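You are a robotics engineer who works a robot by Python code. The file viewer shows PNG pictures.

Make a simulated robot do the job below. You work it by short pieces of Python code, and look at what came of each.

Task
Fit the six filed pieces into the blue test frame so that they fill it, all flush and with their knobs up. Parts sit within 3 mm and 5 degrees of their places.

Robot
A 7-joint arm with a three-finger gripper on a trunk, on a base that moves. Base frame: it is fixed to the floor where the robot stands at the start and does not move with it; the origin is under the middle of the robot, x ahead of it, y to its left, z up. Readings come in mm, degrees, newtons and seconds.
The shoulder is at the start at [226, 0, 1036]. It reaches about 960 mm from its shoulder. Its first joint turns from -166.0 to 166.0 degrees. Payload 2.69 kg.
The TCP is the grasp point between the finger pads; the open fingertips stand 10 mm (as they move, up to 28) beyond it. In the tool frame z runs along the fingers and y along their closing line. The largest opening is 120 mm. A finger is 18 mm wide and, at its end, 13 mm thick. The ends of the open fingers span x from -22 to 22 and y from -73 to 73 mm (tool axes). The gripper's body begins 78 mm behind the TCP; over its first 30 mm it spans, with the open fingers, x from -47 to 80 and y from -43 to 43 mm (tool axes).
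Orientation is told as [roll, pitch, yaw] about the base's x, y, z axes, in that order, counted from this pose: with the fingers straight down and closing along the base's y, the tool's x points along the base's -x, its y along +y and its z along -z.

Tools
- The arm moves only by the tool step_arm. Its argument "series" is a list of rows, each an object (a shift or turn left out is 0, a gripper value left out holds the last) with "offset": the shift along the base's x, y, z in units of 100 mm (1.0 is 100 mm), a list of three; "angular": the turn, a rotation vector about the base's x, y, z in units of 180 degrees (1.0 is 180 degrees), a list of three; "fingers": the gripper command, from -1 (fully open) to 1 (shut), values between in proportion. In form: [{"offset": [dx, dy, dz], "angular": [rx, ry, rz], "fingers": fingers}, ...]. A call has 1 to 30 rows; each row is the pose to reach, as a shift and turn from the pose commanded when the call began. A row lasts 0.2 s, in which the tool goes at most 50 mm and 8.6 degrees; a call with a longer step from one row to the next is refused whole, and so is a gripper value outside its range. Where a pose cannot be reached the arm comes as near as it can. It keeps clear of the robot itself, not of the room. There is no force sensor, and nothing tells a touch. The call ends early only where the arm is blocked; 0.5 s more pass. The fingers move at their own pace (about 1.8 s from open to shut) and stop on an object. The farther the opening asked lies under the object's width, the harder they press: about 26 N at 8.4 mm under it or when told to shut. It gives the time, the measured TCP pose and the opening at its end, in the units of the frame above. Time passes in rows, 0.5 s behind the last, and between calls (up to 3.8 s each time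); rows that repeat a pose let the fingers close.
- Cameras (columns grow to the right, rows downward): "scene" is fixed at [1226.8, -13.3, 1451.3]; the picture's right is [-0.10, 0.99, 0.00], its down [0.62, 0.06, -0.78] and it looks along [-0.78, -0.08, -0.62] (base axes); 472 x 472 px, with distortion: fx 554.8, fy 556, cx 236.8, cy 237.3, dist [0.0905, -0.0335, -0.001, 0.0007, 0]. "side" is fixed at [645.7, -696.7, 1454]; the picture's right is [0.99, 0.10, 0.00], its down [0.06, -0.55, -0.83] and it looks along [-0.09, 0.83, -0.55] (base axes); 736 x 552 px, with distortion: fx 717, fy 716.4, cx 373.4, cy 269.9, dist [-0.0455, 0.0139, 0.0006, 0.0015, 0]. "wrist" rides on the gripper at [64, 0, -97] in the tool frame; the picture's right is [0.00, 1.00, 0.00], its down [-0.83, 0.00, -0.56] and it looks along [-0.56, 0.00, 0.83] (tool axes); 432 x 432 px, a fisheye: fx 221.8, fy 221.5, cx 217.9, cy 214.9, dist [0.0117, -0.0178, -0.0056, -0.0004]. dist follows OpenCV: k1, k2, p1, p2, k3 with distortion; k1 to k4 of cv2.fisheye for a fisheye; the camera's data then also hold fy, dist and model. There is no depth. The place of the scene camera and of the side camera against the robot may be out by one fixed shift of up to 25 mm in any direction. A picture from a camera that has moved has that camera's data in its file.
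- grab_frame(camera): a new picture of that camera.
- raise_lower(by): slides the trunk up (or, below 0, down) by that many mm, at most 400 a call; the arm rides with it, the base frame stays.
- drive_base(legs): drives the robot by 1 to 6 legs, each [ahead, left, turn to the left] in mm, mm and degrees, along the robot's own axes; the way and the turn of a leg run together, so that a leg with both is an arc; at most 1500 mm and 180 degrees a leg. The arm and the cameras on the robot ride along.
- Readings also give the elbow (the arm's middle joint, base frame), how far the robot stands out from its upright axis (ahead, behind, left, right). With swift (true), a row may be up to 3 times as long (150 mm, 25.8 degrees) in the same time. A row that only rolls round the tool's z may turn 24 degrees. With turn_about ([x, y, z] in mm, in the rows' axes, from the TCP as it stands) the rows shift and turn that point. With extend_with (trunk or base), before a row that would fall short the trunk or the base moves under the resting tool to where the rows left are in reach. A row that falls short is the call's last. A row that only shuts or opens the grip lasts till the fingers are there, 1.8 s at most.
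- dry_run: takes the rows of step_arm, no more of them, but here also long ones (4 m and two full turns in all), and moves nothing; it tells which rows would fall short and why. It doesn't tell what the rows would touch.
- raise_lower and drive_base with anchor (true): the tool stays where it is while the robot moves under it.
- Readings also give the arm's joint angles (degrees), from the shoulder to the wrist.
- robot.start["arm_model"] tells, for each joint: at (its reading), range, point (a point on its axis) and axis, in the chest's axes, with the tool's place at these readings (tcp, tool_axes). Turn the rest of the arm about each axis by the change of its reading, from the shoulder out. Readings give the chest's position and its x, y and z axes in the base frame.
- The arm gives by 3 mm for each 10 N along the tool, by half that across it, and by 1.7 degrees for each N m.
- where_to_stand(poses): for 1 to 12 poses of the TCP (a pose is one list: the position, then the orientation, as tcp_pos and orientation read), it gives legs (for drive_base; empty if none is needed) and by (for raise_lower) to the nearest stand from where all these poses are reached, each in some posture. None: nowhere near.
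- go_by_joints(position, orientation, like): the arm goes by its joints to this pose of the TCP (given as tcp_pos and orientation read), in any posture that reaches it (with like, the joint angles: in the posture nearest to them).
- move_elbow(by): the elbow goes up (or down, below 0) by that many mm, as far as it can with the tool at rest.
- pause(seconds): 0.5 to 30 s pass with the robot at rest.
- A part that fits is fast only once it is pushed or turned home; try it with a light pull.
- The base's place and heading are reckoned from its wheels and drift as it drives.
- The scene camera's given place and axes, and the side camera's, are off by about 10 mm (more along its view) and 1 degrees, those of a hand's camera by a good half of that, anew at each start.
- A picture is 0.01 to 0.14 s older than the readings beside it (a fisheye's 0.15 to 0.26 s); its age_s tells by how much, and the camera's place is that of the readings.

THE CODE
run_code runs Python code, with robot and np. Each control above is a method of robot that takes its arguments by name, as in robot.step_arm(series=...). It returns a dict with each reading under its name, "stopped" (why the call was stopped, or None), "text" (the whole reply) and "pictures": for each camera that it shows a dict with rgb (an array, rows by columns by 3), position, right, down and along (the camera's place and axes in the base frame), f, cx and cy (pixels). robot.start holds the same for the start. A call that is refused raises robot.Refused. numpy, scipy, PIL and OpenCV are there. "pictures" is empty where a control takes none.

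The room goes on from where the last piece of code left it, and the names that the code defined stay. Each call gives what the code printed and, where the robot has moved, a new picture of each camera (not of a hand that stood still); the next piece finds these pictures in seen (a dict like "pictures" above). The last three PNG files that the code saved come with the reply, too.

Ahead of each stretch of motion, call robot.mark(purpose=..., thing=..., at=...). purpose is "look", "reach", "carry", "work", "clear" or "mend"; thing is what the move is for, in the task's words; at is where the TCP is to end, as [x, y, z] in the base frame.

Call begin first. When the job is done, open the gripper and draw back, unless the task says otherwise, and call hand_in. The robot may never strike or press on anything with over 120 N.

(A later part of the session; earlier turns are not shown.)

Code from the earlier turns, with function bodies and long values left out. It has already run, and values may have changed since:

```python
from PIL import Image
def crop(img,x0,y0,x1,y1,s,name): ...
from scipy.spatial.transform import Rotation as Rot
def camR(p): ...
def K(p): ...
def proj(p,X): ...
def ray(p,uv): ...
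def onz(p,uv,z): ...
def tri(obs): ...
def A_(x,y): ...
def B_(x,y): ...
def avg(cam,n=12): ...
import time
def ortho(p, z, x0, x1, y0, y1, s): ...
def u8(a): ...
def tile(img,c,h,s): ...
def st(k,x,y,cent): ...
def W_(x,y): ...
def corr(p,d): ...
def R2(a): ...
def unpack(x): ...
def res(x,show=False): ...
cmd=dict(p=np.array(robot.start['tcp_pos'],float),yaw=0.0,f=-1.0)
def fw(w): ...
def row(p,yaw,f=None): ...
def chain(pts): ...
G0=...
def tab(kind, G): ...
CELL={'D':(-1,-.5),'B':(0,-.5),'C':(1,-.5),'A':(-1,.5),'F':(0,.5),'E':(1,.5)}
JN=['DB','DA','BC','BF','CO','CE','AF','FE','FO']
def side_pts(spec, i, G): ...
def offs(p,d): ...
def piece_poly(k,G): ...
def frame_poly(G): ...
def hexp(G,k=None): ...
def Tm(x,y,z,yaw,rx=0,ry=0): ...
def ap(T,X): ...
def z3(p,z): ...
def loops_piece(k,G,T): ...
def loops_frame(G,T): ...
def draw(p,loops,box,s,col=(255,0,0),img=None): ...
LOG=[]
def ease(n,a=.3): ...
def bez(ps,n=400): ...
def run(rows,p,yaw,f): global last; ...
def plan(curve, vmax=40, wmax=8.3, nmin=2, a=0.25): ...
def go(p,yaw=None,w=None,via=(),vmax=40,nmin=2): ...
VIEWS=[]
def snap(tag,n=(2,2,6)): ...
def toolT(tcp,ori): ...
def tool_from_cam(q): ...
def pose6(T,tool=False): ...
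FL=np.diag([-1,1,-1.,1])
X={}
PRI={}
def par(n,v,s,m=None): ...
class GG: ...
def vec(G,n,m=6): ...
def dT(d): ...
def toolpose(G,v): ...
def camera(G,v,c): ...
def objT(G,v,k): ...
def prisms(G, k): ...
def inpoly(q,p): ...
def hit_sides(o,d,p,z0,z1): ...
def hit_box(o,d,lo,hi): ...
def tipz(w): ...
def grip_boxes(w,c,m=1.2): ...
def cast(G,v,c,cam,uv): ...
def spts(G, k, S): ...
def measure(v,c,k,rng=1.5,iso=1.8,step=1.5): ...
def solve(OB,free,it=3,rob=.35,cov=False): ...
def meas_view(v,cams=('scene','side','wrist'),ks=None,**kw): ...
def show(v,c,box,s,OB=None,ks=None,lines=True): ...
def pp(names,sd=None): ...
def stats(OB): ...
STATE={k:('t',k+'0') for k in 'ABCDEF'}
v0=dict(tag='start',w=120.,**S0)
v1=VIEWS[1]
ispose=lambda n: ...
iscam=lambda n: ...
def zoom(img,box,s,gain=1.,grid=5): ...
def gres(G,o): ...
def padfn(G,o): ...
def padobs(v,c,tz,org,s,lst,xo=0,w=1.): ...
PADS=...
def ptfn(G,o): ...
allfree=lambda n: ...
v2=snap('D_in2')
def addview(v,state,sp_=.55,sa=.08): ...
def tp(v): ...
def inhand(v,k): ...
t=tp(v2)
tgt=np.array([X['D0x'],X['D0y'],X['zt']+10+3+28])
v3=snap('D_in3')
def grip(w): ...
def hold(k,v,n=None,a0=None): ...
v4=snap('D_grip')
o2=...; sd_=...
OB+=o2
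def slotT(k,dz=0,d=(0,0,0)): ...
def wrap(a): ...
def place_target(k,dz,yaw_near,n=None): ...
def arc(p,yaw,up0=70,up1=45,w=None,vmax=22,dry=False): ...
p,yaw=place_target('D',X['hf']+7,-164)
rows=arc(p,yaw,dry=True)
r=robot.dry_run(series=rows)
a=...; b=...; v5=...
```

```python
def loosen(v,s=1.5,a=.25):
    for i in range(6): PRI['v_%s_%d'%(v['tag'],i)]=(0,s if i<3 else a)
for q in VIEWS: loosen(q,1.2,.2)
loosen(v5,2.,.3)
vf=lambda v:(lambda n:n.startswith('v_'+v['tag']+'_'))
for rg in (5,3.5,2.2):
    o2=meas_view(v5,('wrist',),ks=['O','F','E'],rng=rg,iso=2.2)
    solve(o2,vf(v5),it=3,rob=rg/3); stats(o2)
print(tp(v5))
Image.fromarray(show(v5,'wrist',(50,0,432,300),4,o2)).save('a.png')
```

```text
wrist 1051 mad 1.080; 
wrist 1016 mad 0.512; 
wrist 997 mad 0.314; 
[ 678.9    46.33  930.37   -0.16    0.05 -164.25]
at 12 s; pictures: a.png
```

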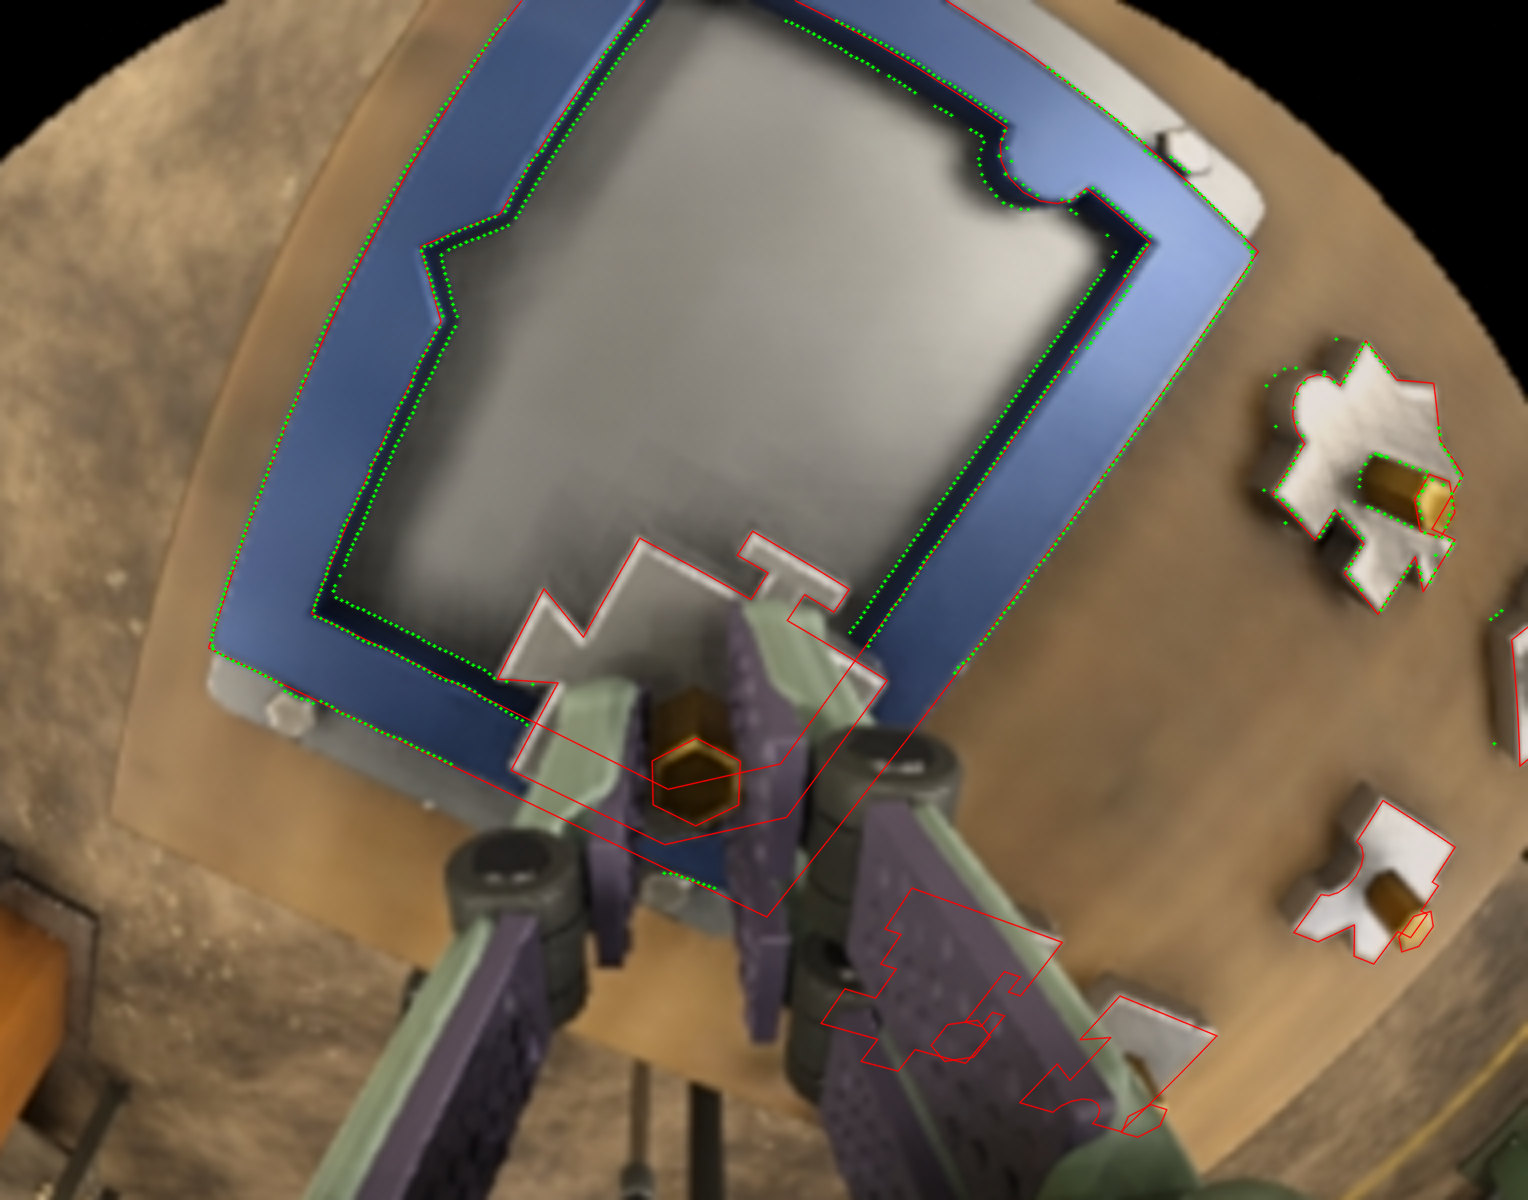

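```python
def relslot(v,k):
    return pose6(np.linalg.inv(slotT(k))@objT(GG(X),v,k))
def remeasure(v,rg=1.3):
    if v['tag']=='start': return meas_view(v,rng=rg)
    held=[k for k,s in v['state'].items() if s[0] in 'hf']
    o=meas_view(v,('wrist',),rng=rg)
    if held: o+=meas_view(v,('scene','side'),ks=held+['O'],rng=rg)
    return o
t=time.time()
OBV={}
for rg in (1.8,1.3):
    for q in VIEWS: OBV[q['tag']]=remeasure(q,rg)
    OB=sum(OBV.values(),[])
    sd_=solve(OB+PADS,allfree,it=3,rob=.4); stats(OB); print(relslot(v5,'D'))
print(time.time()-t)
pp(G0,sd_); pp([n for n in X if iscam(n)],sd_); pp([n for n in X if ispose(n)],sd_); pp(['Dh'+c for c in 'xyzarp'],sd_)
for q in VIEWS: print(q['tag'],vec(GG(X),'v_%s_'%q['tag']),tp(q),q.get('cmd',{}).get('p'))
pp([n for n in X if n[:2]=='b_']); print(X['wf'])
for o in OBV['D_hov']: print(o['c'],o['k'],len(o['r']),np.round(1.48*np.median(np.abs(o['r'])),2),end='; ')
Image.fromarray(show(v5,'wrist',(140,100,310,250),8,OB)).save('a.png')
a=show(v5,'side',(435,290,515,360),9,OB); b=show(v5,'scene',(285,265,365,335),9,OB)
a2=show(v5,'side',(435,290,515,360),9,None,lines=False); b2=show(v5,'scene',(285,265,365,335),9,None,lines=False)
Image.fromarray(np.vstack([np.hstack([a,b]),np.hstack([a2,b2])])).save('b.png')
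```

```text
scene 2174 mad 0.202; side 2251 mad 0.289; wrist 5503 mad 0.271; 
[-0.81  0.32 21.02 -0.26  0.21  0.22]
scene 2169 mad 0.201; side 2243 mad 0.287; wrist 5451 mad 0.261; 
[-0.84  0.32 20.95 -0.27  0.23  0.2 ]
22.2963707447052
c=45.77(0.15)  g=0.22(0.04)  gf=0.42(0.07)  h=10.77(0.26)  hk=19.90(0.17)  rk=7.16(0.06)  ka=30.00(0.01)  semr=8.75(0.10)  semo=-0.00(0.05)  sqw=6.07(0.06)  sqd=8.88(0.09)  trw=10.10(0.14)  trd=9.27(0.12)  dvn=4.94(0.09)  dvh=8.86(0.09)  dvd=9.04(0.07)  tn=3.51(0.06)  th=8.98(0.06)  td1=4.55(0.06)  td2=9.38(0.05)  stw=9.77(0.08)  std1=8.89(0.12)  std2=4.44(0.07)  stm=0.00(0.05)  ch=15.73(0.11)  ox=85.61(0.27)  oy=64.61(0.21)  hf=11.45(0.14)  hp=7.18(0.30)  fsr=8.87(0.07)  fso=-0.01(0.05)  fst=-5.00(1.00)  tDB=-0.01(0.02)  tDA=-0.00(0.02)  tBC=-0.00(0.02)  tBF=0.00(0.02)  tCO=-0.00(0.02)  tCE=-0.00(0.02)  tAF=0.00(0.02)  tFE=0.00(0.02)  tFO=0.00(0.02)
scene0=11.43(2.00)  scene1=-12.74(1.89)  scene2=15.34(1.78)  scene3=0.05(0.06)  scene4=-1.39(0.05)  scene5=-0.83(0.15)  side0=-4.32(1.79)  side1=-4.64(1.96)  side2=2.21(1.68)  side3=0.29(0.04)  side4=0.06(0.04)  side5=0.42(0.15)  wrist0=-2.10(0.34)  wrist1=-1.92(0.32)  wrist2=-2.34(0.60)  wrist3=0.32(0.09)  wrist4=-0.32(0.10)  wrist5=-0.04(0.14)
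hp=7.18(0.30)  zt=860.35(0.85)  A0x=600.31(0.56)  A0y=-109.26(0.56)  A0a=171.69(0.19)  B0x=617.66(0.56)  B0y=-37.87(0.59)  B0a=84.45(0.16)  C0x=681.31(0.61)  C0y=-158.43(0.58)  C0a=87.94(0.17)  D0x=693.35(0.59)  D0y=-65.01(0.57)  D0a=170.69(0.20)  E0x=767.74(0.75)  E0y=-188.36(0.69)  E0a=141.78(0.21)  F0x=772.25(0.71)  F0y=-82.80(0.64)  F0a=-102.29(0.24)  Ox=729.85(0.72)  Oy=56.10(0.75)  Oa=-14.03(0.15)
Dhx=-0.16(0.27)  Dhy=1.07(0.18)  Dhz=-41.84(0.62)  Dha=150.44(0.22)  Dhr=-0.27(0.30)  Dhp=0.20(0.30)
start [ 1.27  0.1  -0.74 -0.04 -0.02 -0.04] [ 422.97 -248.2  1127.56   -0.04   -0.02   -0.04] None
D_in1 [-0.89  0.05 -1.27  0.03 -0.11 -0.09] [682.89 -71.32 994.75  -0.25   0.05  20.96] [682. -70. 995.]
D_in2 [-0.03  0.33  0.2  -0.02 -0.04 -0.05] [690.84 -63.19 930.5   -0.14   0.16  20.57] [692.4 -64.2 930. ]
D_in3 [-0.12  0.05  0.77 -0.    0.05  0.02] [693.45 -64.55 902.8   -0.12   0.2   20.57] [694.66 -65.97 901.43]
D_grip [-0.14 -0.05 -0.1   0.05 -0.03  0.01] [693.43 -64.64 901.84  -0.1    0.14  20.61] [694.66 -65.97 901.43]
D_hov [-0.64 -1.14  3.18  0.01 -0.2   0.21] [ 678.73   46.49  930.31   -0.01   -0.02 -164.27] [679.6   46.1  927.62]
b_sceneps=0.14  b_scenekv=0.02  b_scenepc=0.14  b_scenekb=-0.07  b_scenepb=0.02  b_sceneks=-0.01  b_scenekc=-0.00  b_scenefc=0.13  b_scenefs=0.00  b_scenefb=-0.04  b_sideps=-0.13  b_sidekv=-0.00  b_sidepc=-0.02  b_sidekc=-0.04  b_sidekb=-0.09  b_sidepb=0.01  b_sideks=-0.07  b_sidefc=-0.28  b_sidefs=0.28  b_sidefb=-0.02  b_wristpb=-0.01  b_wristps=-0.01  b_wristkv=0.01  b_wristpc=-0.05  b_wristkc=-0.10  b_wristkb=-0.07  b_wristks=0.09  b_wristfc=0.02  b_wristfs=0.08  b_wristfb=0.03
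-0.0009230320939608097
wrist C 70 0.32; wrist D 128 0.32; wrist E 9 0.44; wrist F 145 0.36; wrist O 866 0.23; scene D 51 1.07; scene O 427 0.2; side D 37 0.69; side O 481 0.29;
at 12 s; pictures: a.png, b.png
```

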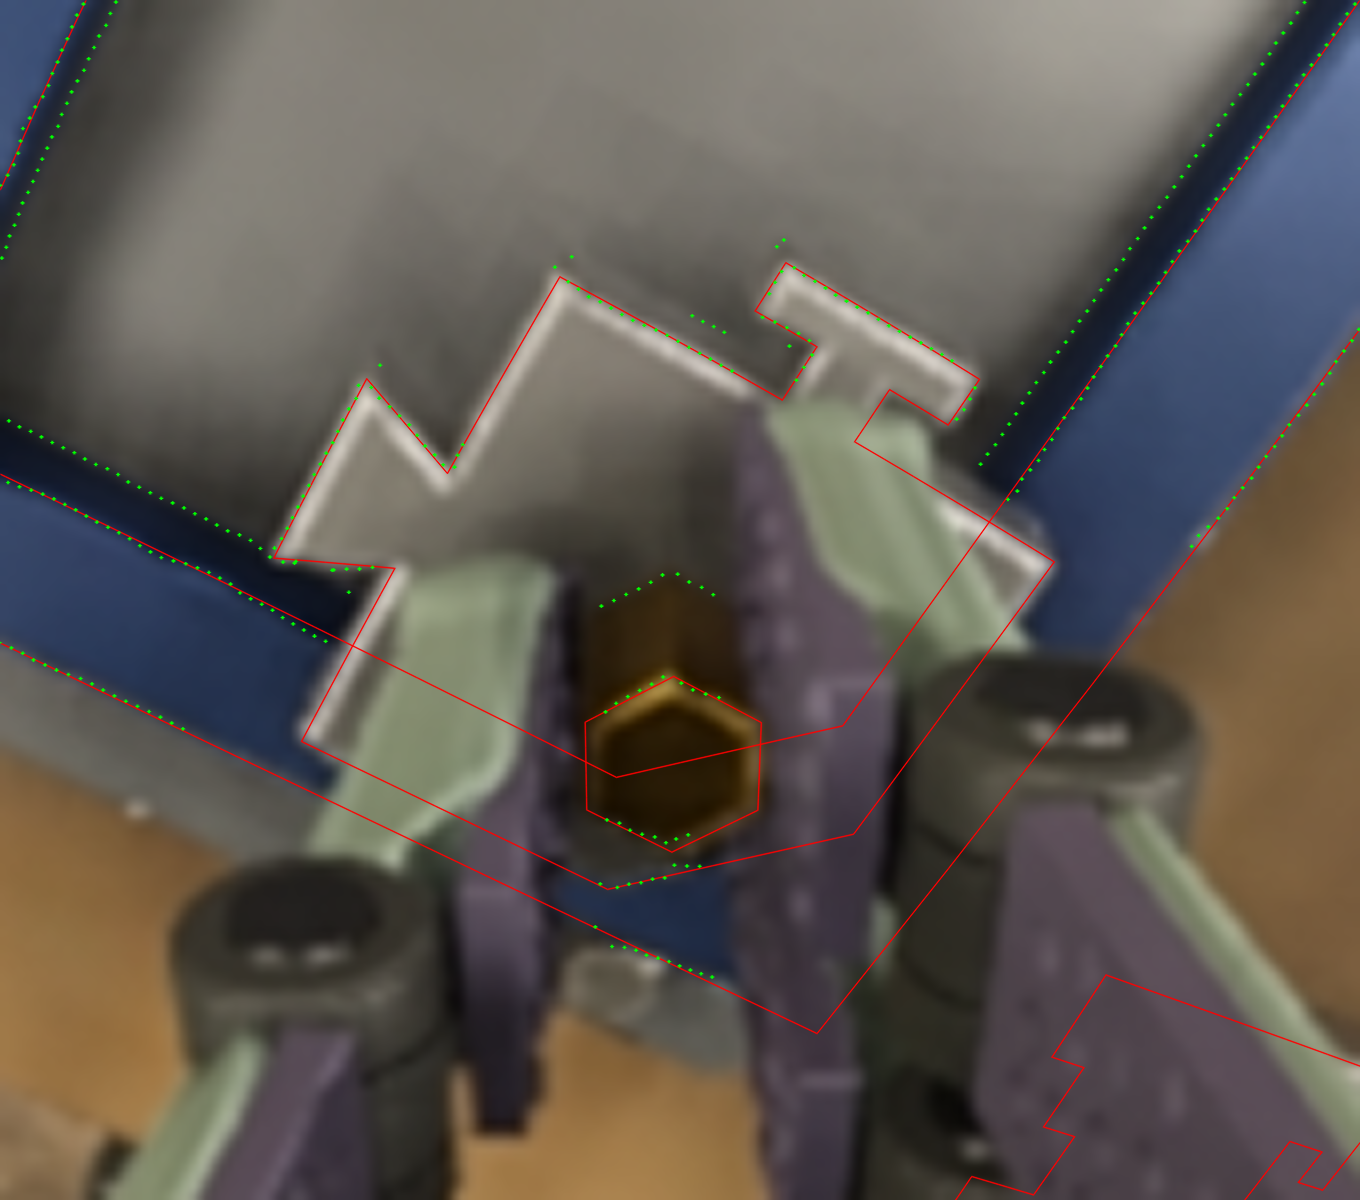

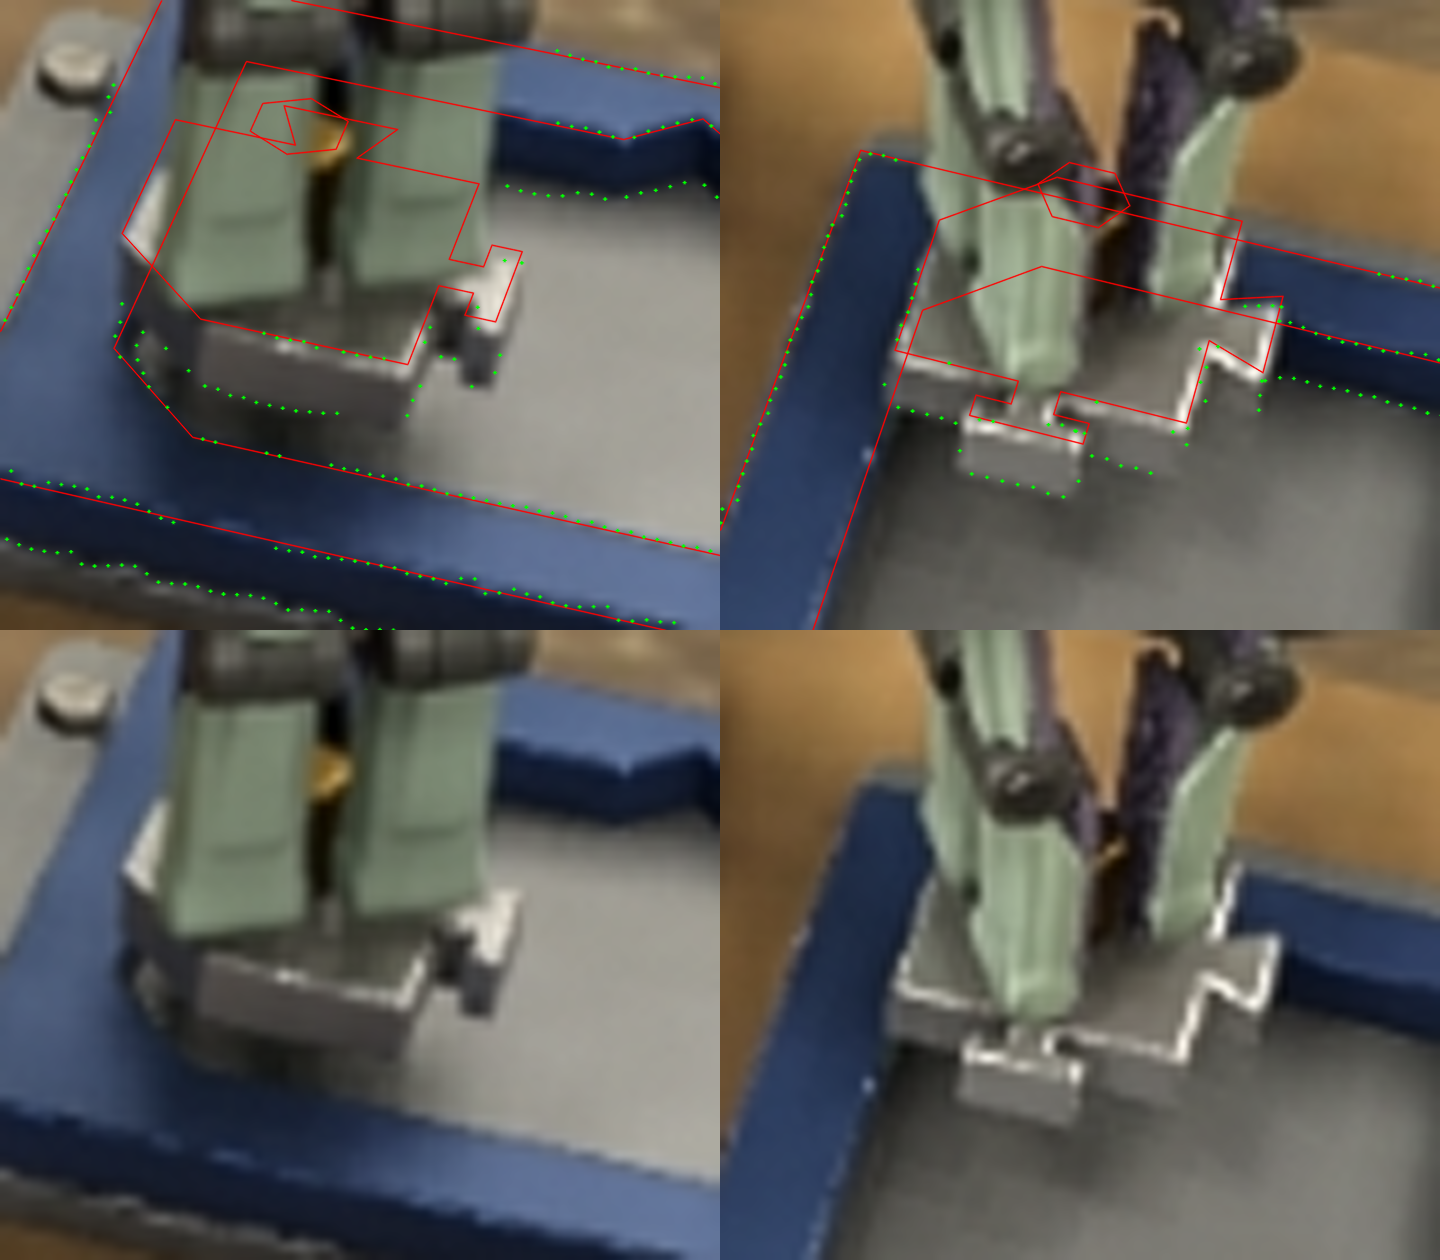

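```python
last=robot.pause(seconds=0.5); print(last['text'])
v6=snap('D_hov2'); addview(v6,STATE); loosen(v6,1.2,.2); print(pose6(v6['Tcam'],True))
def quick(v,free,ks=None,rgs=(4,2.5,1.3),cams=('wrist',)):
    for rg in rgs:
        o=meas_view(v,cams,ks=ks,rng=rg,iso=2.2 if rg>2 else 1.8)
        s=solve(o,free,it=3,rob=max(.4,rg/3))
    stats(o); return o,s
o2,_=quick(v6,vf(v6),ks=['O','F','C','E']); print(tp(v6),relslot(v6,'D'))
OBV['D_hov']=[o for o in OBV['D_hov'] if o['c']=='wrist']
for rg in (1.8,1.3):
    OBV['D_hov2']=remeasure(v6,rg)
    OB=sum(OBV.values(),[])
    sd_=solve(OB+PADS,allfree,it=3,rob=.4); stats(OB); print(relslot(v6,'D'))
pp(G0,sd_); pp([n for n in X if iscam(n)],sd_); pp([n for n in X if ispose(n)],sd_); pp(['Dh'+c for c in 'xyzarp'],sd_)
for q in VIEWS: print(q['tag'],vec(GG(X),'v_%s_'%q['tag']),tp(q),q.get('cmd',{}).get('p'))
for o in OBV['D_hov2']: print(o['c'],o['k'],len(o['r']),np.round(1.48*np.median(np.abs(o['r'])),2),end='; ')
a=show(v6,'side',(435,290,515,360),9,OB); b=show(v6,'scene',(285,265,365,335),9,OB)
Image.fromarray(np.hstack([a,b])).save('b.png')
```

```text
clock: 12.4
tcp_pos: [678.9, 47.8, 926.2]
orientation: [-0.1, -0.2, -164.4]
width: 12.7
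joint angles: [-61.7, 99.5, 77.5, 109.2, -103.4, -98.5, 114.9]
elbow: [424.7, 296.2, 1101.0]
trunk travel left (down, up): [-613.0, 0.0]
robot x, y, heading: [-3.2, -2.0, -0.0]
stands out: [767.0, 306.0, 363.0, 306.0]
chest position: [126.1, -1.0, 1035.0]
chest axes: [[1.0, 0.0, -0.0002], [0.0, 1.0, 0.0], [0.0002, 0.0, 1.0]]
[ 679.66   47.83  928.07   -0.02   -0.24 -164.37]
wrist 1070 mad 0.257; 
[ 678.79   46.61  927.81   -0.01   -0.07 -164.39] [-0.85  0.43 18.44 -0.3   0.27  0.08]
scene 2175 mad 0.197; side 2244 mad 0.289; wrist 6649 mad 0.260; 
[-0.82  0.43 18.73 -0.4   0.26  0.09]
scene 2171 mad 0.197; side 2238 mad 0.288; wrist 6659 mad 0.259; 
[-0.82  0.42 18.76 -0.42  0.25  0.09]
c=45.86(0.14)  g=0.22(0.04)  gf=0.40(0.06)  h=10.56(0.25)  hk=19.90(0.16)  rk=7.18(0.06)  ka=30.00(0.01)  semr=8.75(0.10)  semo=0.00(0.05)  sqw=6.06(0.06)  sqd=8.93(0.09)  trw=10.07(0.12)  trd=9.26(0.11)  dvn=5.01(0.09)  dvh=8.87(0.09)  dvd=9.08(0.06)  tn=3.52(0.06)  th=9.00(0.06)  td1=4.56(0.06)  td2=9.39(0.05)  stw=9.79(0.08)  std1=8.92(0.12)  std2=4.45(0.07)  stm=0.00(0.05)  ch=15.83(0.11)  ox=85.72(0.25)  oy=64.73(0.19)  hf=11.42(0.14)  hp=6.99(0.28)  fsr=8.87(0.07)  fso=-0.01(0.05)  fst=-5.00(1.00)  tDB=-0.01(0.02)  tDA=-0.00(0.02)  tBC=-0.00(0.02)  tBF=0.00(0.02)  tCO=-0.00(0.02)  tCE=-0.00(0.02)  tAF=0.00(0.02)  tFE=0.00(0.02)  tFO=0.00(0.02)
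scene0=12.25(1.81)  scene1=-12.53(1.80)  scene2=16.12(1.69)  scene3=0.05(0.06)  scene4=-1.41(0.05)  scene5=-0.84(0.15)  side0=-4.11(1.77)  side1=-5.37(1.89)  side2=2.50(1.60)  side3=0.30(0.04)  side4=0.07(0.04)  side5=0.42(0.14)  wrist0=-2.24(0.32)  wrist1=-1.91(0.30)  wrist2=-2.28(0.59)  wrist3=0.32(0.09)  wrist4=-0.27(0.09)  wrist5=-0.03(0.13)
hp=6.99(0.28)  zt=860.16(0.80)  A0x=600.32(0.52)  A0y=-109.11(0.53)  A0a=171.69(0.19)  B0x=617.72(0.50)  B0y=-37.60(0.51)  B0a=84.43(0.16)  C0x=681.45(0.57)  C0y=-158.36(0.56)  C0a=87.91(0.17)  D0x=693.53(0.51)  D0y=-64.78(0.50)  D0a=170.69(0.19)  E0x=768.00(0.69)  E0y=-188.35(0.66)  E0a=141.78(0.21)  F0x=772.53(0.62)  F0y=-82.65(0.58)  F0a=-102.23(0.22)  Ox=730.05(0.62)  Oy=56.52(0.64)  Oa=-14.03(0.14)
Dhx=-0.07(0.25)  Dhy=1.11(0.17)  Dhz=-41.74(0.60)  Dha=150.44(0.20)  Dhr=-0.37(0.29)  Dhp=0.15(0.27)
start [ 1.14  0.03 -0.72 -0.04 -0.02 -0.04] [ 422.84 -248.27 1127.58   -0.04   -0.02   -0.04] None
D_in1 [-0.81  0.21 -1.3   0.04 -0.14 -0.09] [682.97 -71.16 994.73  -0.25   0.02  20.96] [682. -70. 995.]
D_in2 [ 0.04  0.5   0.08 -0.01 -0.07 -0.05] [690.91 -63.03 930.38  -0.14   0.14  20.57] [692.4 -64.2 930. ]
D_in3 [-0.05  0.21  0.6   0.    0.03  0.02] [693.51 -64.39 902.63  -0.13   0.18  20.57] [694.66 -65.97 901.43]
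D_grip [-0.07  0.11 -0.27  0.05 -0.05  0.  ] [693.5  -64.48 901.67  -0.1    0.12  20.6 ] [694.66 -65.97 901.43]
D_hov [-0.4  -0.65  3.05 -0.02 -0.15  0.21] [ 678.97   46.98  930.18    0.01   -0.08 -164.27] [679.6   46.1  927.62]
D_hov2 [-0.25 -0.75  0.51 -0.01 -0.12 -0.01] [ 679.03   47.06  927.64   -0.01   -0.11 -164.39] [679.6   46.1  927.62]
wrist C 62 0.28; wrist D 133 0.24; wrist E 12 0.27; wrist F 133 0.37; wrist O 868 0.23; scene D 60 0.25; scene O 420 0.2; side D 35 0.39; side O 478 0.27;
at 12 s; pictures: scene, wrist, side, b.png
```

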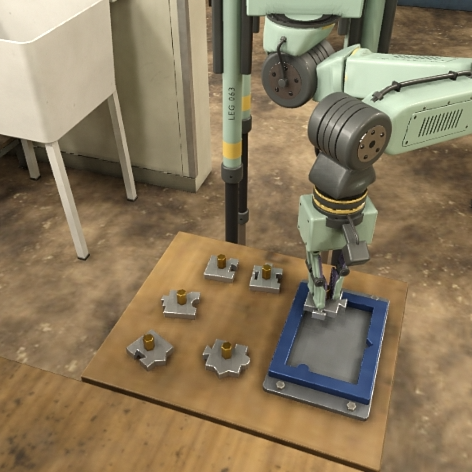

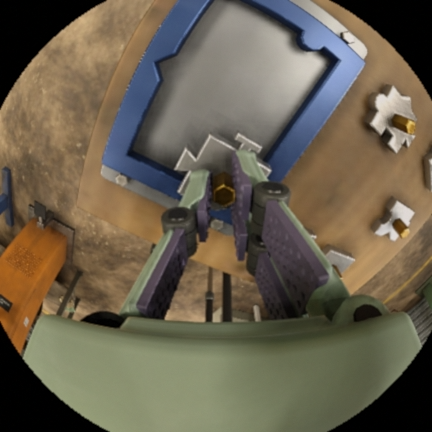

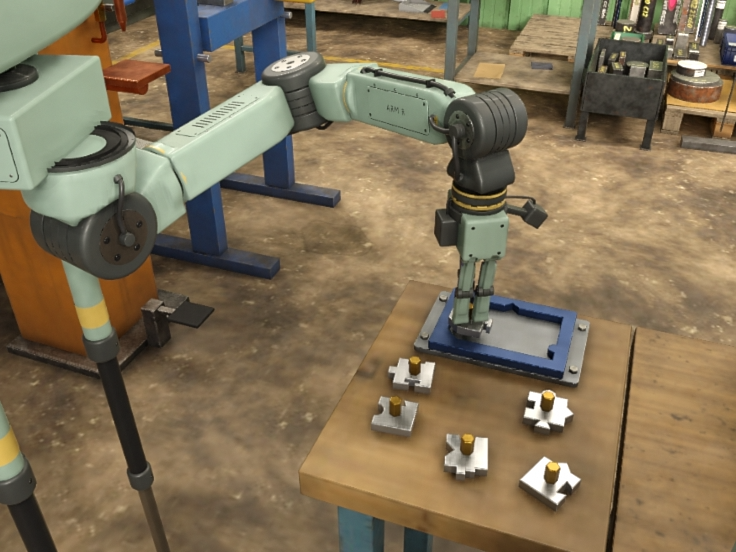

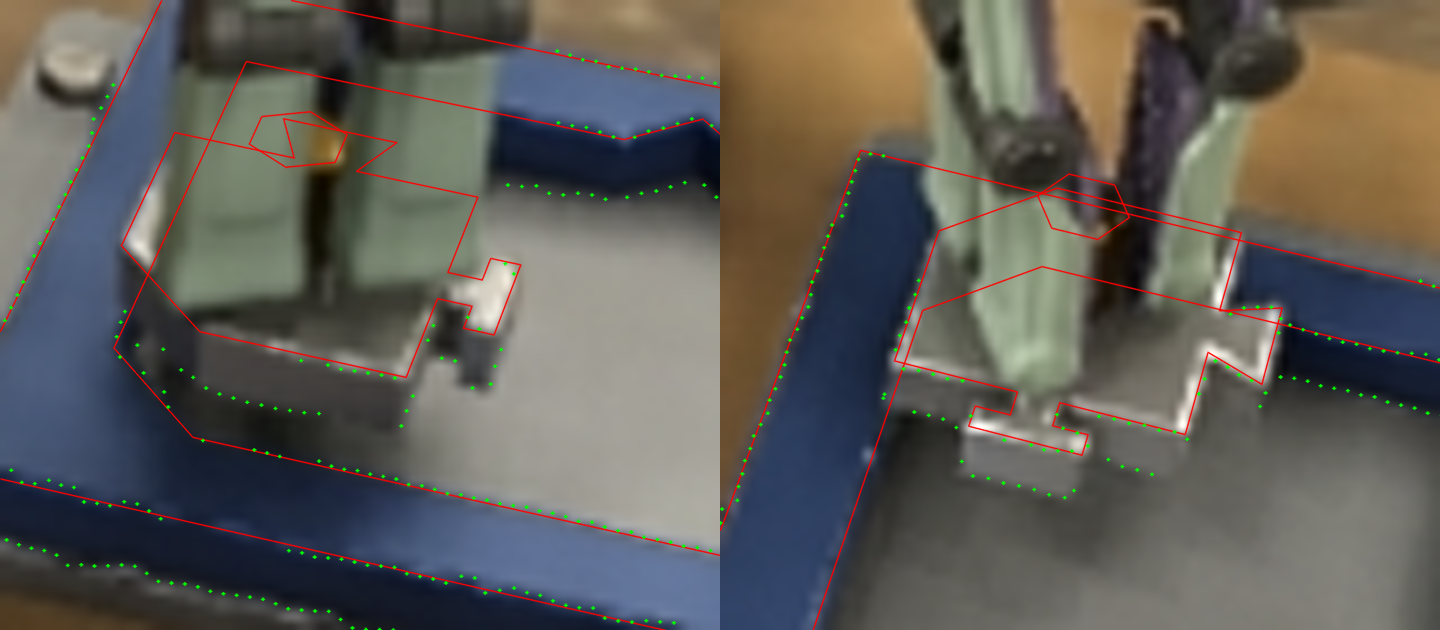

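```python
def go(p,yaw=None,w=None,via=(),vmax=40,nmin=2,hold=1):
    yaw=cmd['yaw'] if yaw is None else yaw
    c=bez([np.r_[cmd['p'],cmd['yaw']]]+[np.array(v,float) for v in via]+[np.r_[p,yaw]])
    Q=plan(c,vmax,nmin=nmin); f=cmd['f'] if w is None else fw(w)
    Q=np.vstack([Q]+[Q[-1:]]*hold)
    return run([row(q[:3],q[3],f) for q in Q],p,yaw,f)
def shift_to(v,k,z,d=(0,0,0),vmax=5,first=.35,hold=1):
    # bring the held piece to offset d of its slot at height z; the sideways part is done early in the descent
    e=relslot(v,k); dxy=R2(X['Oa'])@(np.array(d[:2])-e[:2]); dz=z-e[2]; da=d[2]-e[5]
    p0=cmd['p']; p=p0+np.r_[dxy,dz]; yaw=cmd['yaw']+da
    via=[np.r_[p[:2],p0[2]+dz*first*.3,yaw],np.r_[p[:2],p0[2]+dz*first,yaw],np.r_[p[:2],p0[2]+dz*.7,yaw]]
    return go(p,yaw,via=via,vmax=vmax,hold=hold)
def look(tag,k=None,big=False,ks=None):
    v=snap(tag); addview(v,STATE); loosen(v,1.2,.2)
    quick(v,vf(v),ks=[q for q in list(STATE)+['O'] if q!=k or STATE[k][0]!='h'],rgs=(4,2.5) if big else (2.5,))
    hn=STATE[k][1] if k and STATE[k][0]=='h' else '#'
    fr=lambda n: vf(v)(n) or n.startswith(hn)
    for rg in (1.8,1.3):
        o=remeasure(v,rg); s=solve(o,fr,it=3,rob=.4)
    stats(o); OBV[tag]=o
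    print(tag,'tool',tp(v),'minus cmd',tp(v)[:3]-cmd['p'])
    if hn!='#': pp([hn+c for c in 'xyzarp'],s); print('rel slot',relslot(v,k))
    return v
shift_to(v6,'D',3.5,(0.3,0.3,0))
v7=look('D_low','D')
Image.fromarray(show(v7,'wrist',(140,100,310,250),8,None)).save('a.png')
```

```text
cmd [680.65  45.71 912.36] -164.67 | tcp [679.7, 46.3, 912.1] [-0.1, -0.2, -164.4] w 12.7 stop None t 13.9 chest [126.1, -1.0, 1035.0] [-3.2, -2.0, -0.0]
wrist 974 mad 0.352; 
scene 453 mad 0.200; side 478 mad 0.318; wrist 1131 mad 0.300; 
D_low tool [ 680.23   45.95  913.     -0.12   -0.2  -164.4 ] minus cmd [-0.42  0.24  0.64]
Dhx=-0.00(0.12)  Dhy=1.01(0.13)  Dhz=-42.19(0.28)  Dha=150.42(0.22)  Dhr=0.07(0.42)  Dhp=0.30(0.39)
rel slot [ 0.42 -0.27  3.66  0.07  0.53  0.05]
at 14 s; pictures: scene, wrist, side, a.png
```

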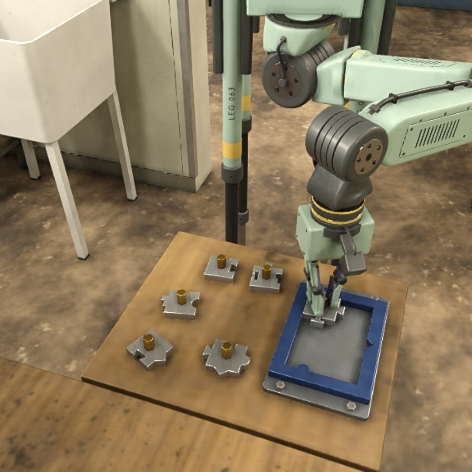

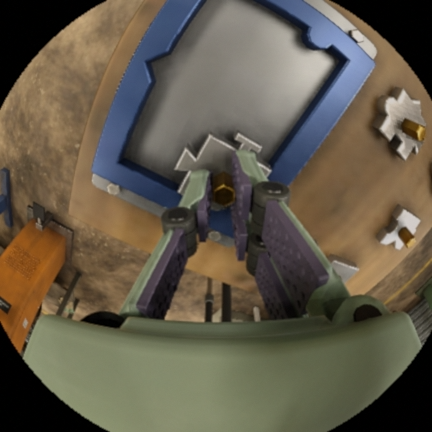

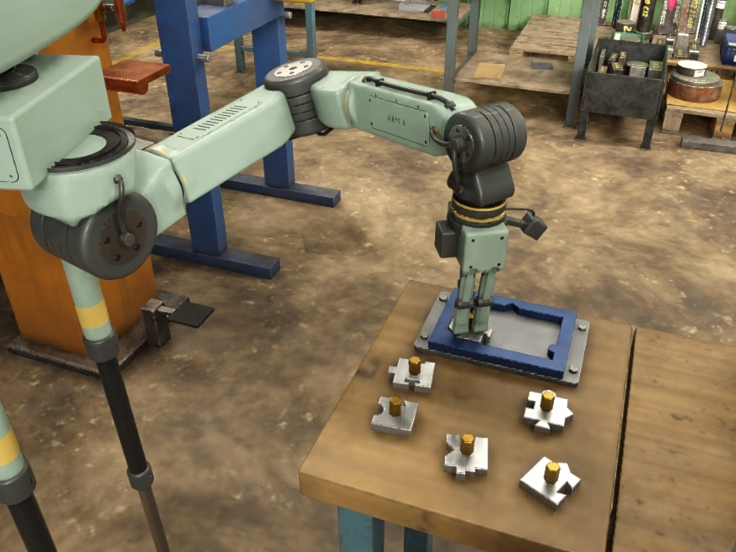

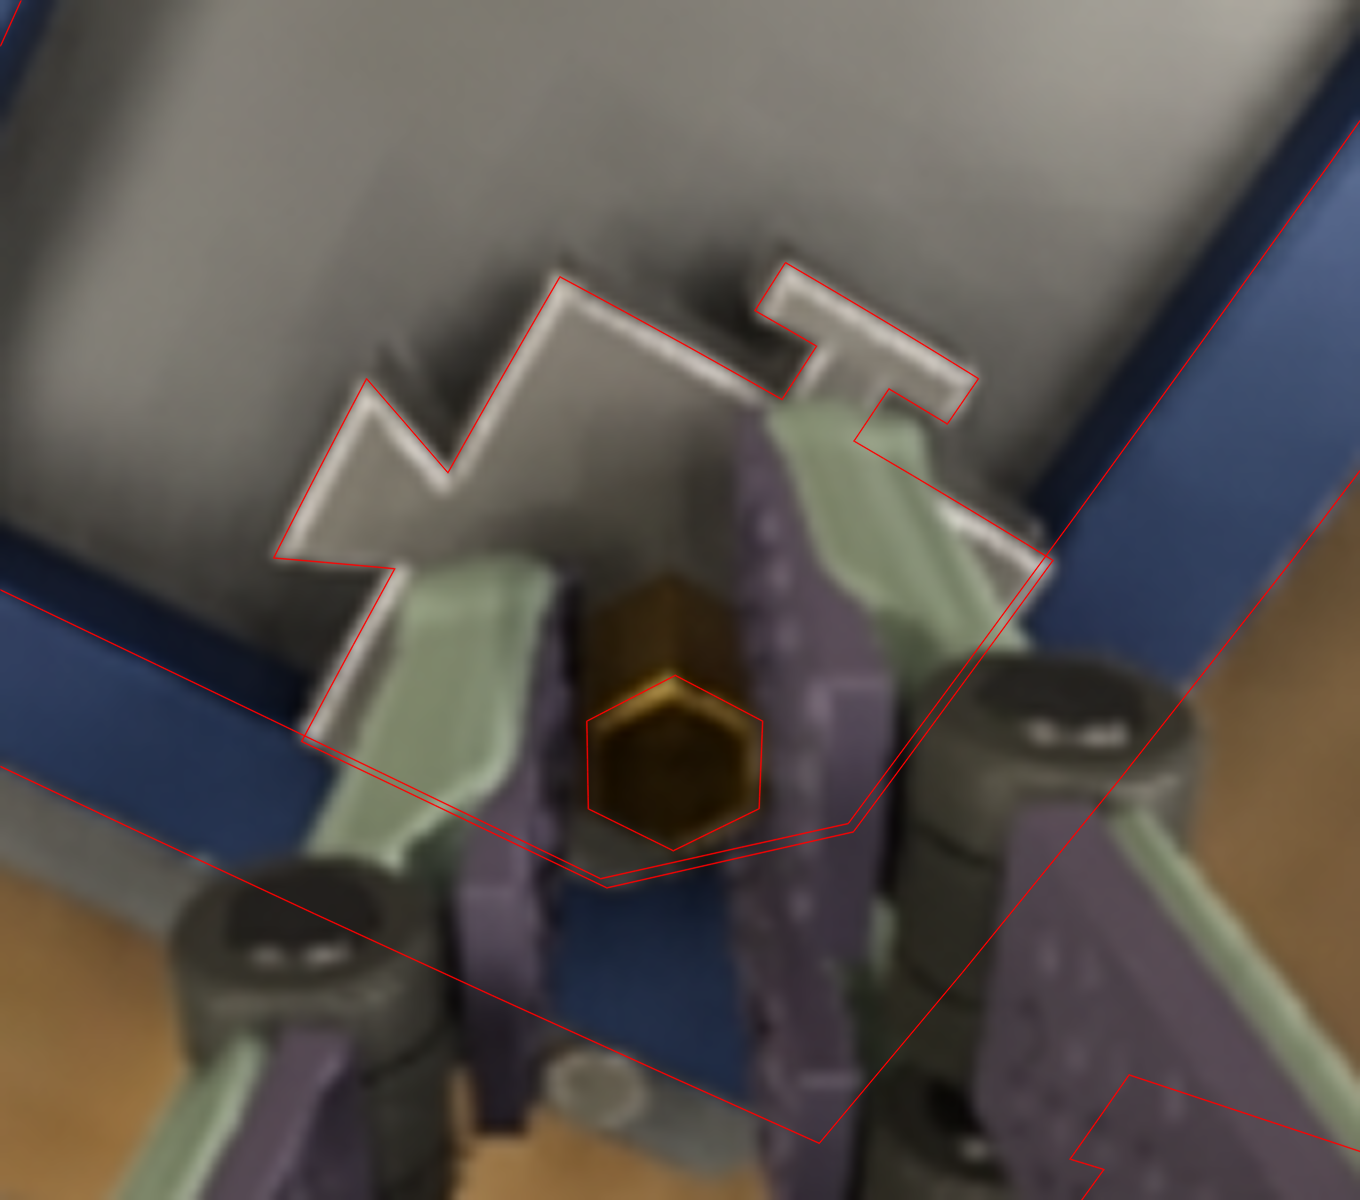

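```python
shift_to(v7,'D',-0.5,(0,0,0),vmax=3)
v8=look('D_set','D')
for q in (v6,v7,v8): print(q['tag'],tp(q)[:3]-q['cmd']['p'],q['tcp']-q['cmd']['p'],q['Tcam'][:3,3]-q['cmd']['p'])
for l in LOG: print(l[3]['joint angles'])
```

```text
cmd [680.31  46.08 908.19] -164.72 | tcp [681.3, 46.3, 909.0] [-0.1, 0.1, -165.0] w 12.7 stop None t 15.0 chest [125.7, -0.8, 1033.8] [-3.2, -2.0, -0.0]
wrist 928 mad 0.352; 
scene 428 mad 0.194; side 496 mad 0.313; wrist 1099 mad 0.313; 
D_set tool [ 680.14   46.2   909.77   -0.12   -0.   -164.53] minus cmd [-0.17  0.12  1.58]
Dhx=-0.05(0.12)  Dhy=0.98(0.12)  Dhz=-42.16(0.23)  Dha=150.33(0.22)  Dhr=0.19(0.37)  Dhp=0.09(0.41)
rel slot [ 0.42  0.07  0.47  0.3   0.15 -0.17]
D_hov2 [-0.57  0.96  0.03] [-0.7   1.7  -1.42] [0.06 1.72 0.45]
D_low [-0.42  0.24  0.64] [-0.95  0.59 -0.26] [ 0.03  1.54 -0.44]
D_set [-0.17  0.12  1.58] [0.99 0.22 0.81] [0.82 1.19 1.7 ]
[-45.2, 104.4, 72.0, 103.1, -108.8, -103.4, -83.5]
[-46.7, 99.4, 77.5, 106.4, -103.0, -99.1, -82.4]
[-46.7, 97.7, 80.6, 107.5, -100.4, -96.5, -82.6]
[-46.6, 97.6, 80.6, 107.5, -100.4, -96.5, -82.6]
[-61.7, 99.5, 77.5, 109.2, -103.4, -98.5, 115.0]
[-61.6, 98.2, 78.9, 109.8, -101.8, -97.7, 114.6]
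[-61.7, 98.6, 79.4, 110.0, -101.8, -97.0, 115.1]
at 15 s; pictures: scene, wrist, side
```

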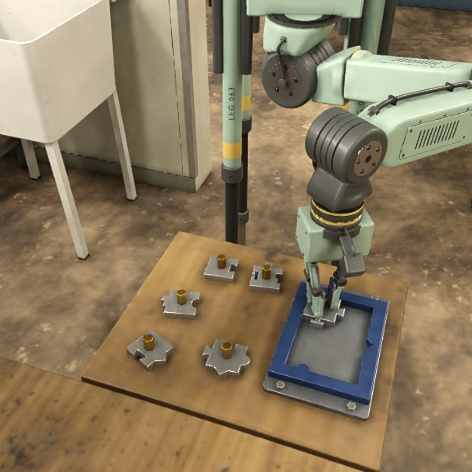

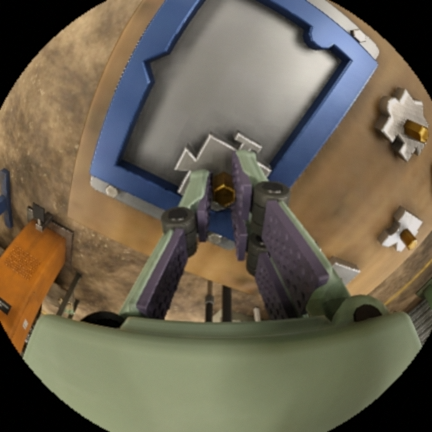

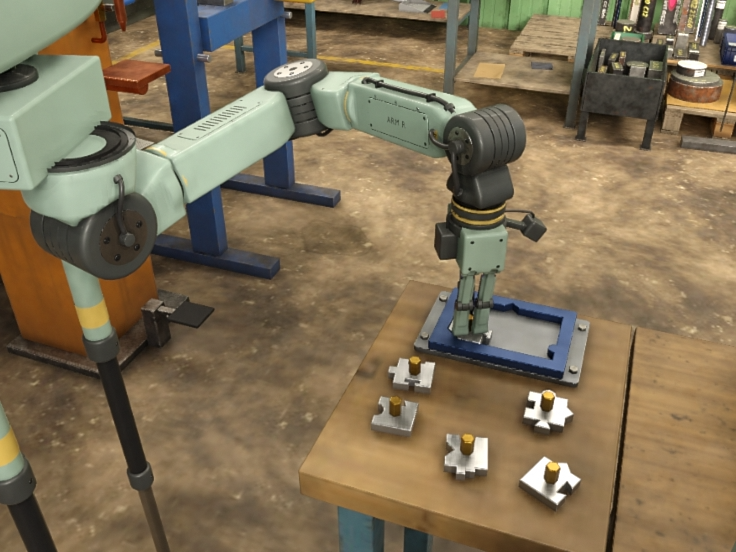

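```python
def release(k,v,name,w=25,up=28):
    e=relslot(v,k); n=k+'f'
    par(n+'x',CELL[k][0]*X['c']+e[0],2); par(n+'y',CELL[k][1]*X['c']+e[1],2); par(n+'a',e[5],2); par(n+'z',0.2,.5,0)
    p0=cmd['p']; p=p0+[0,0,up]; f=fw(w)
    robot.mark(purpose='clear',thing=name,at=[float(x) for x in p])
    rows=[row(p0,cmd['yaw'],f)]+[row(p0+[0,0,up*s],cmd['yaw'],f) for s in (.15,.5,.85,1)]
    run(rows,p,cmd['yaw'],f); STATE[k]=('f',n)
def placed():
    for k,s in STATE.items():
        if s[0]=='f': n=s[1]; print(k,'off %.2f %.2f z %.2f a %.2f'%(X[n+'x']-CELL[k][0]*X['c'],X[n+'y']-CELL[k][1]*X['c'],X[n+'z'],X[n+'a']))
def look_free(tag,rgs=(4,2.5)):
    v=snap(tag); addview(v,STATE); loosen(v,1.5,.2)
    quick(v,vf(v),rgs=rgs)
    fr=lambda n: vf(v)(n) or (n[1]=='f' and n[0] in 'ABCDEF' and len(n)==3)
    for rg in (1.8,1.3):
        o=remeasure(v,rg); s=solve(o,fr,it=3,rob=.4)
    stats(o); OBV[tag]=o; print(tag,'tool',tp(v),'minus cmd',tp(v)[:3]-cmd['p']); placed(); return v
NAME=dict(D='filed piece with the chamfered corner',A='filed corner piece with the dovetail and round notches',B='filed piece with the T-slot',F='filed piece with three tabs',C='filed piece with the stepped tab',E='filed corner piece with the pointed tab')
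release('D',v8,NAME['D'])
v9=look_free('D_rel')
Image.fromarray(show(v9,'wrist',(100,60,340,250),6,OBV['D_rel'])).save('a.png')
a=show(v9,'side',(435,290,515,360),9,OBV['D_rel']); b=show(v9,'scene',(285,265,365,335),9,OBV['D_rel'])
Image.fromarray(np.hstack([a,b])).save('b.png')
```

```text
cmd [680.31  46.08 936.19] -164.72 | tcp [679.5, 47.0, 937.0] [0.0, 0.0, -165.1] w 25.1 stop None t 16.6 chest [125.7, -0.9, 1033.8] [-3.2, -2.0, -0.0]
wrist 1282 mad 0.299; 
Traceback (most recent call last):
  File "code24", line 21, in <module>
    v9=look_free('D_rel')
  File "code24", line 17, in look_free
    o=remeasure(v,rg); s=solve(o,fr,it=3,rob=.4)
                         ~~~~~^^^^^^^^^^^^^^^^^^
  File "code24", line 15, in <lambda>
    fr=lambda n: vf(v)(n) or (n[1]=='f' and n[0] in 'ABCDEF' and len(n)==3)
                              ~^^^
IndexError: string index out of range
at 17 s; pictures: scene, wrist, side
```

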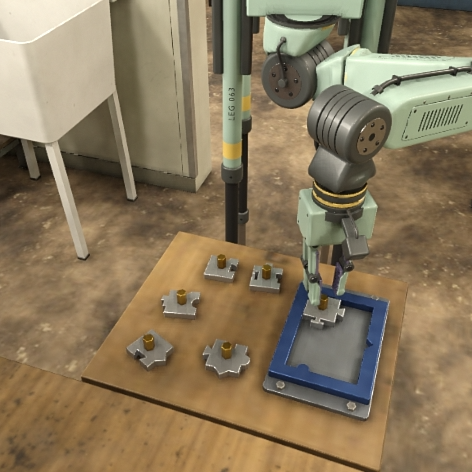

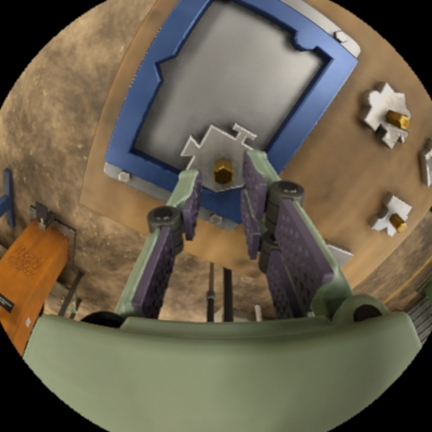

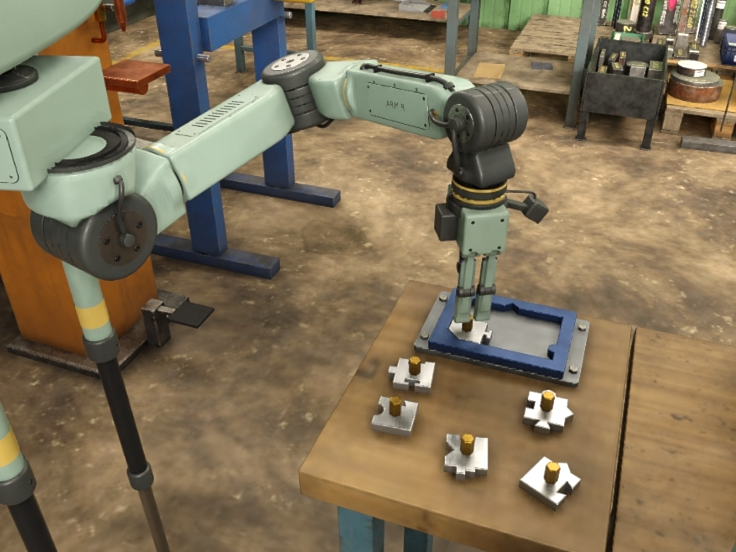

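```python
isplaced=lambda n: len(n)==3 and n[1]=='f' and n[0] in 'ABCDEF'
def fit_free(v,rgs=(4,2.5)):
    quick(v,vf(v),rgs=rgs)
    for rg in (1.8,1.3):
        o=remeasure(v,rg); s=solve(o,lambda n: vf(v)(n) or isplaced(n),it=3,rob=.4)
    stats(o); OBV[v['tag']]=o; print(v['tag'],'tool',tp(v),'minus cmd',tp(v)[:3]-cmd['p']); placed(); return v
def look_free(tag,rgs=(4,2.5)):
    v=snap(tag); addview(v,STATE); loosen(v,1.5,.2); return fit_free(v,rgs)
v9=VIEWS[-1]; fit_free(v9)
def full(it=2):
    global sd_
    OB=sum(OBV.values(),[]); sd_=solve(OB+PADS,allfree,it=it,rob=.4); stats(OB)
full(); pp(G0,sd_); placed(); print(relslot(v8,'D'))
Image.fromarray(show(v9,'wrist',(100,60,340,250),6,OBV['D_rel'])).save('a.png')
a=show(v9,'side',(435,290,515,360),9,OBV['D_rel']); b=show(v9,'scene',(285,265,365,335),9,OBV['D_rel'])
a2=show(v9,'side',(435,290,515,360),9,None,lines=False); b2=show(v9,'scene',(285,265,365,335),9,None,lines=False)
Image.fromarray(np.vstack([np.hstack([a,b]),np.hstack([a2,b2])])).save('b.png')
Image.fromarray(show(v9,'wrist',(160,100,290,220),10,None,lines=False)).save('c.png')
```

```text
wrist 1280 mad 0.293; 
scene 508 mad 0.185; side 517 mad 0.314; wrist 1264 mad 0.248; 
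D_rel tool [ 678.86   45.95  935.07   -0.01    0.08 -164.9 ] minus cmd [-1.45 -0.13 -1.13]
D off 0.63 0.05 z 0.75 a -0.58
scene 3560 mad 0.197; side 3729 mad 0.295; wrist 10153 mad 0.262; 
c=45.94(0.12)  g=0.22(0.03)  gf=0.33(0.05)  h=10.69(0.22)  hk=19.94(0.15)  rk=7.19(0.06)  ka=30.00(0.01)  semr=8.72(0.09)  semo=0.01(0.05)  sqw=6.03(0.06)  sqd=9.02(0.08)  trw=10.04(0.10)  trd=9.26(0.09)  dvn=5.08(0.07)  dvh=8.90(0.08)  dvd=9.12(0.06)  tn=3.54(0.06)  th=9.01(0.05)  td1=4.54(0.05)  td2=9.40(0.04)  stw=9.81(0.08)  std1=8.96(0.12)  std2=4.48(0.07)  stm=-0.00(0.05)  ch=15.91(0.10)  ox=85.86(0.23)  oy=64.82(0.17)  hf=11.35(0.11)  hp=7.29(0.24)  fsr=8.86(0.06)  fso=-0.00(0.05)  fst=-5.00(1.00)  tDB=-0.01(0.02)  tDA=-0.00(0.02)  tBC=-0.00(0.02)  tBF=0.00(0.02)  tCO=-0.00(0.02)  tCE=-0.00(0.02)  tAF=0.00(0.02)  tFE=0.00(0.02)  tFO=0.00(0.02)
D off 0.68 0.03 z 0.57 a -0.53
[ 0.45 -0.05  0.42 -0.06  0.38 -0.06]
at 17 s; pictures: a.png, b.png, c.png
```

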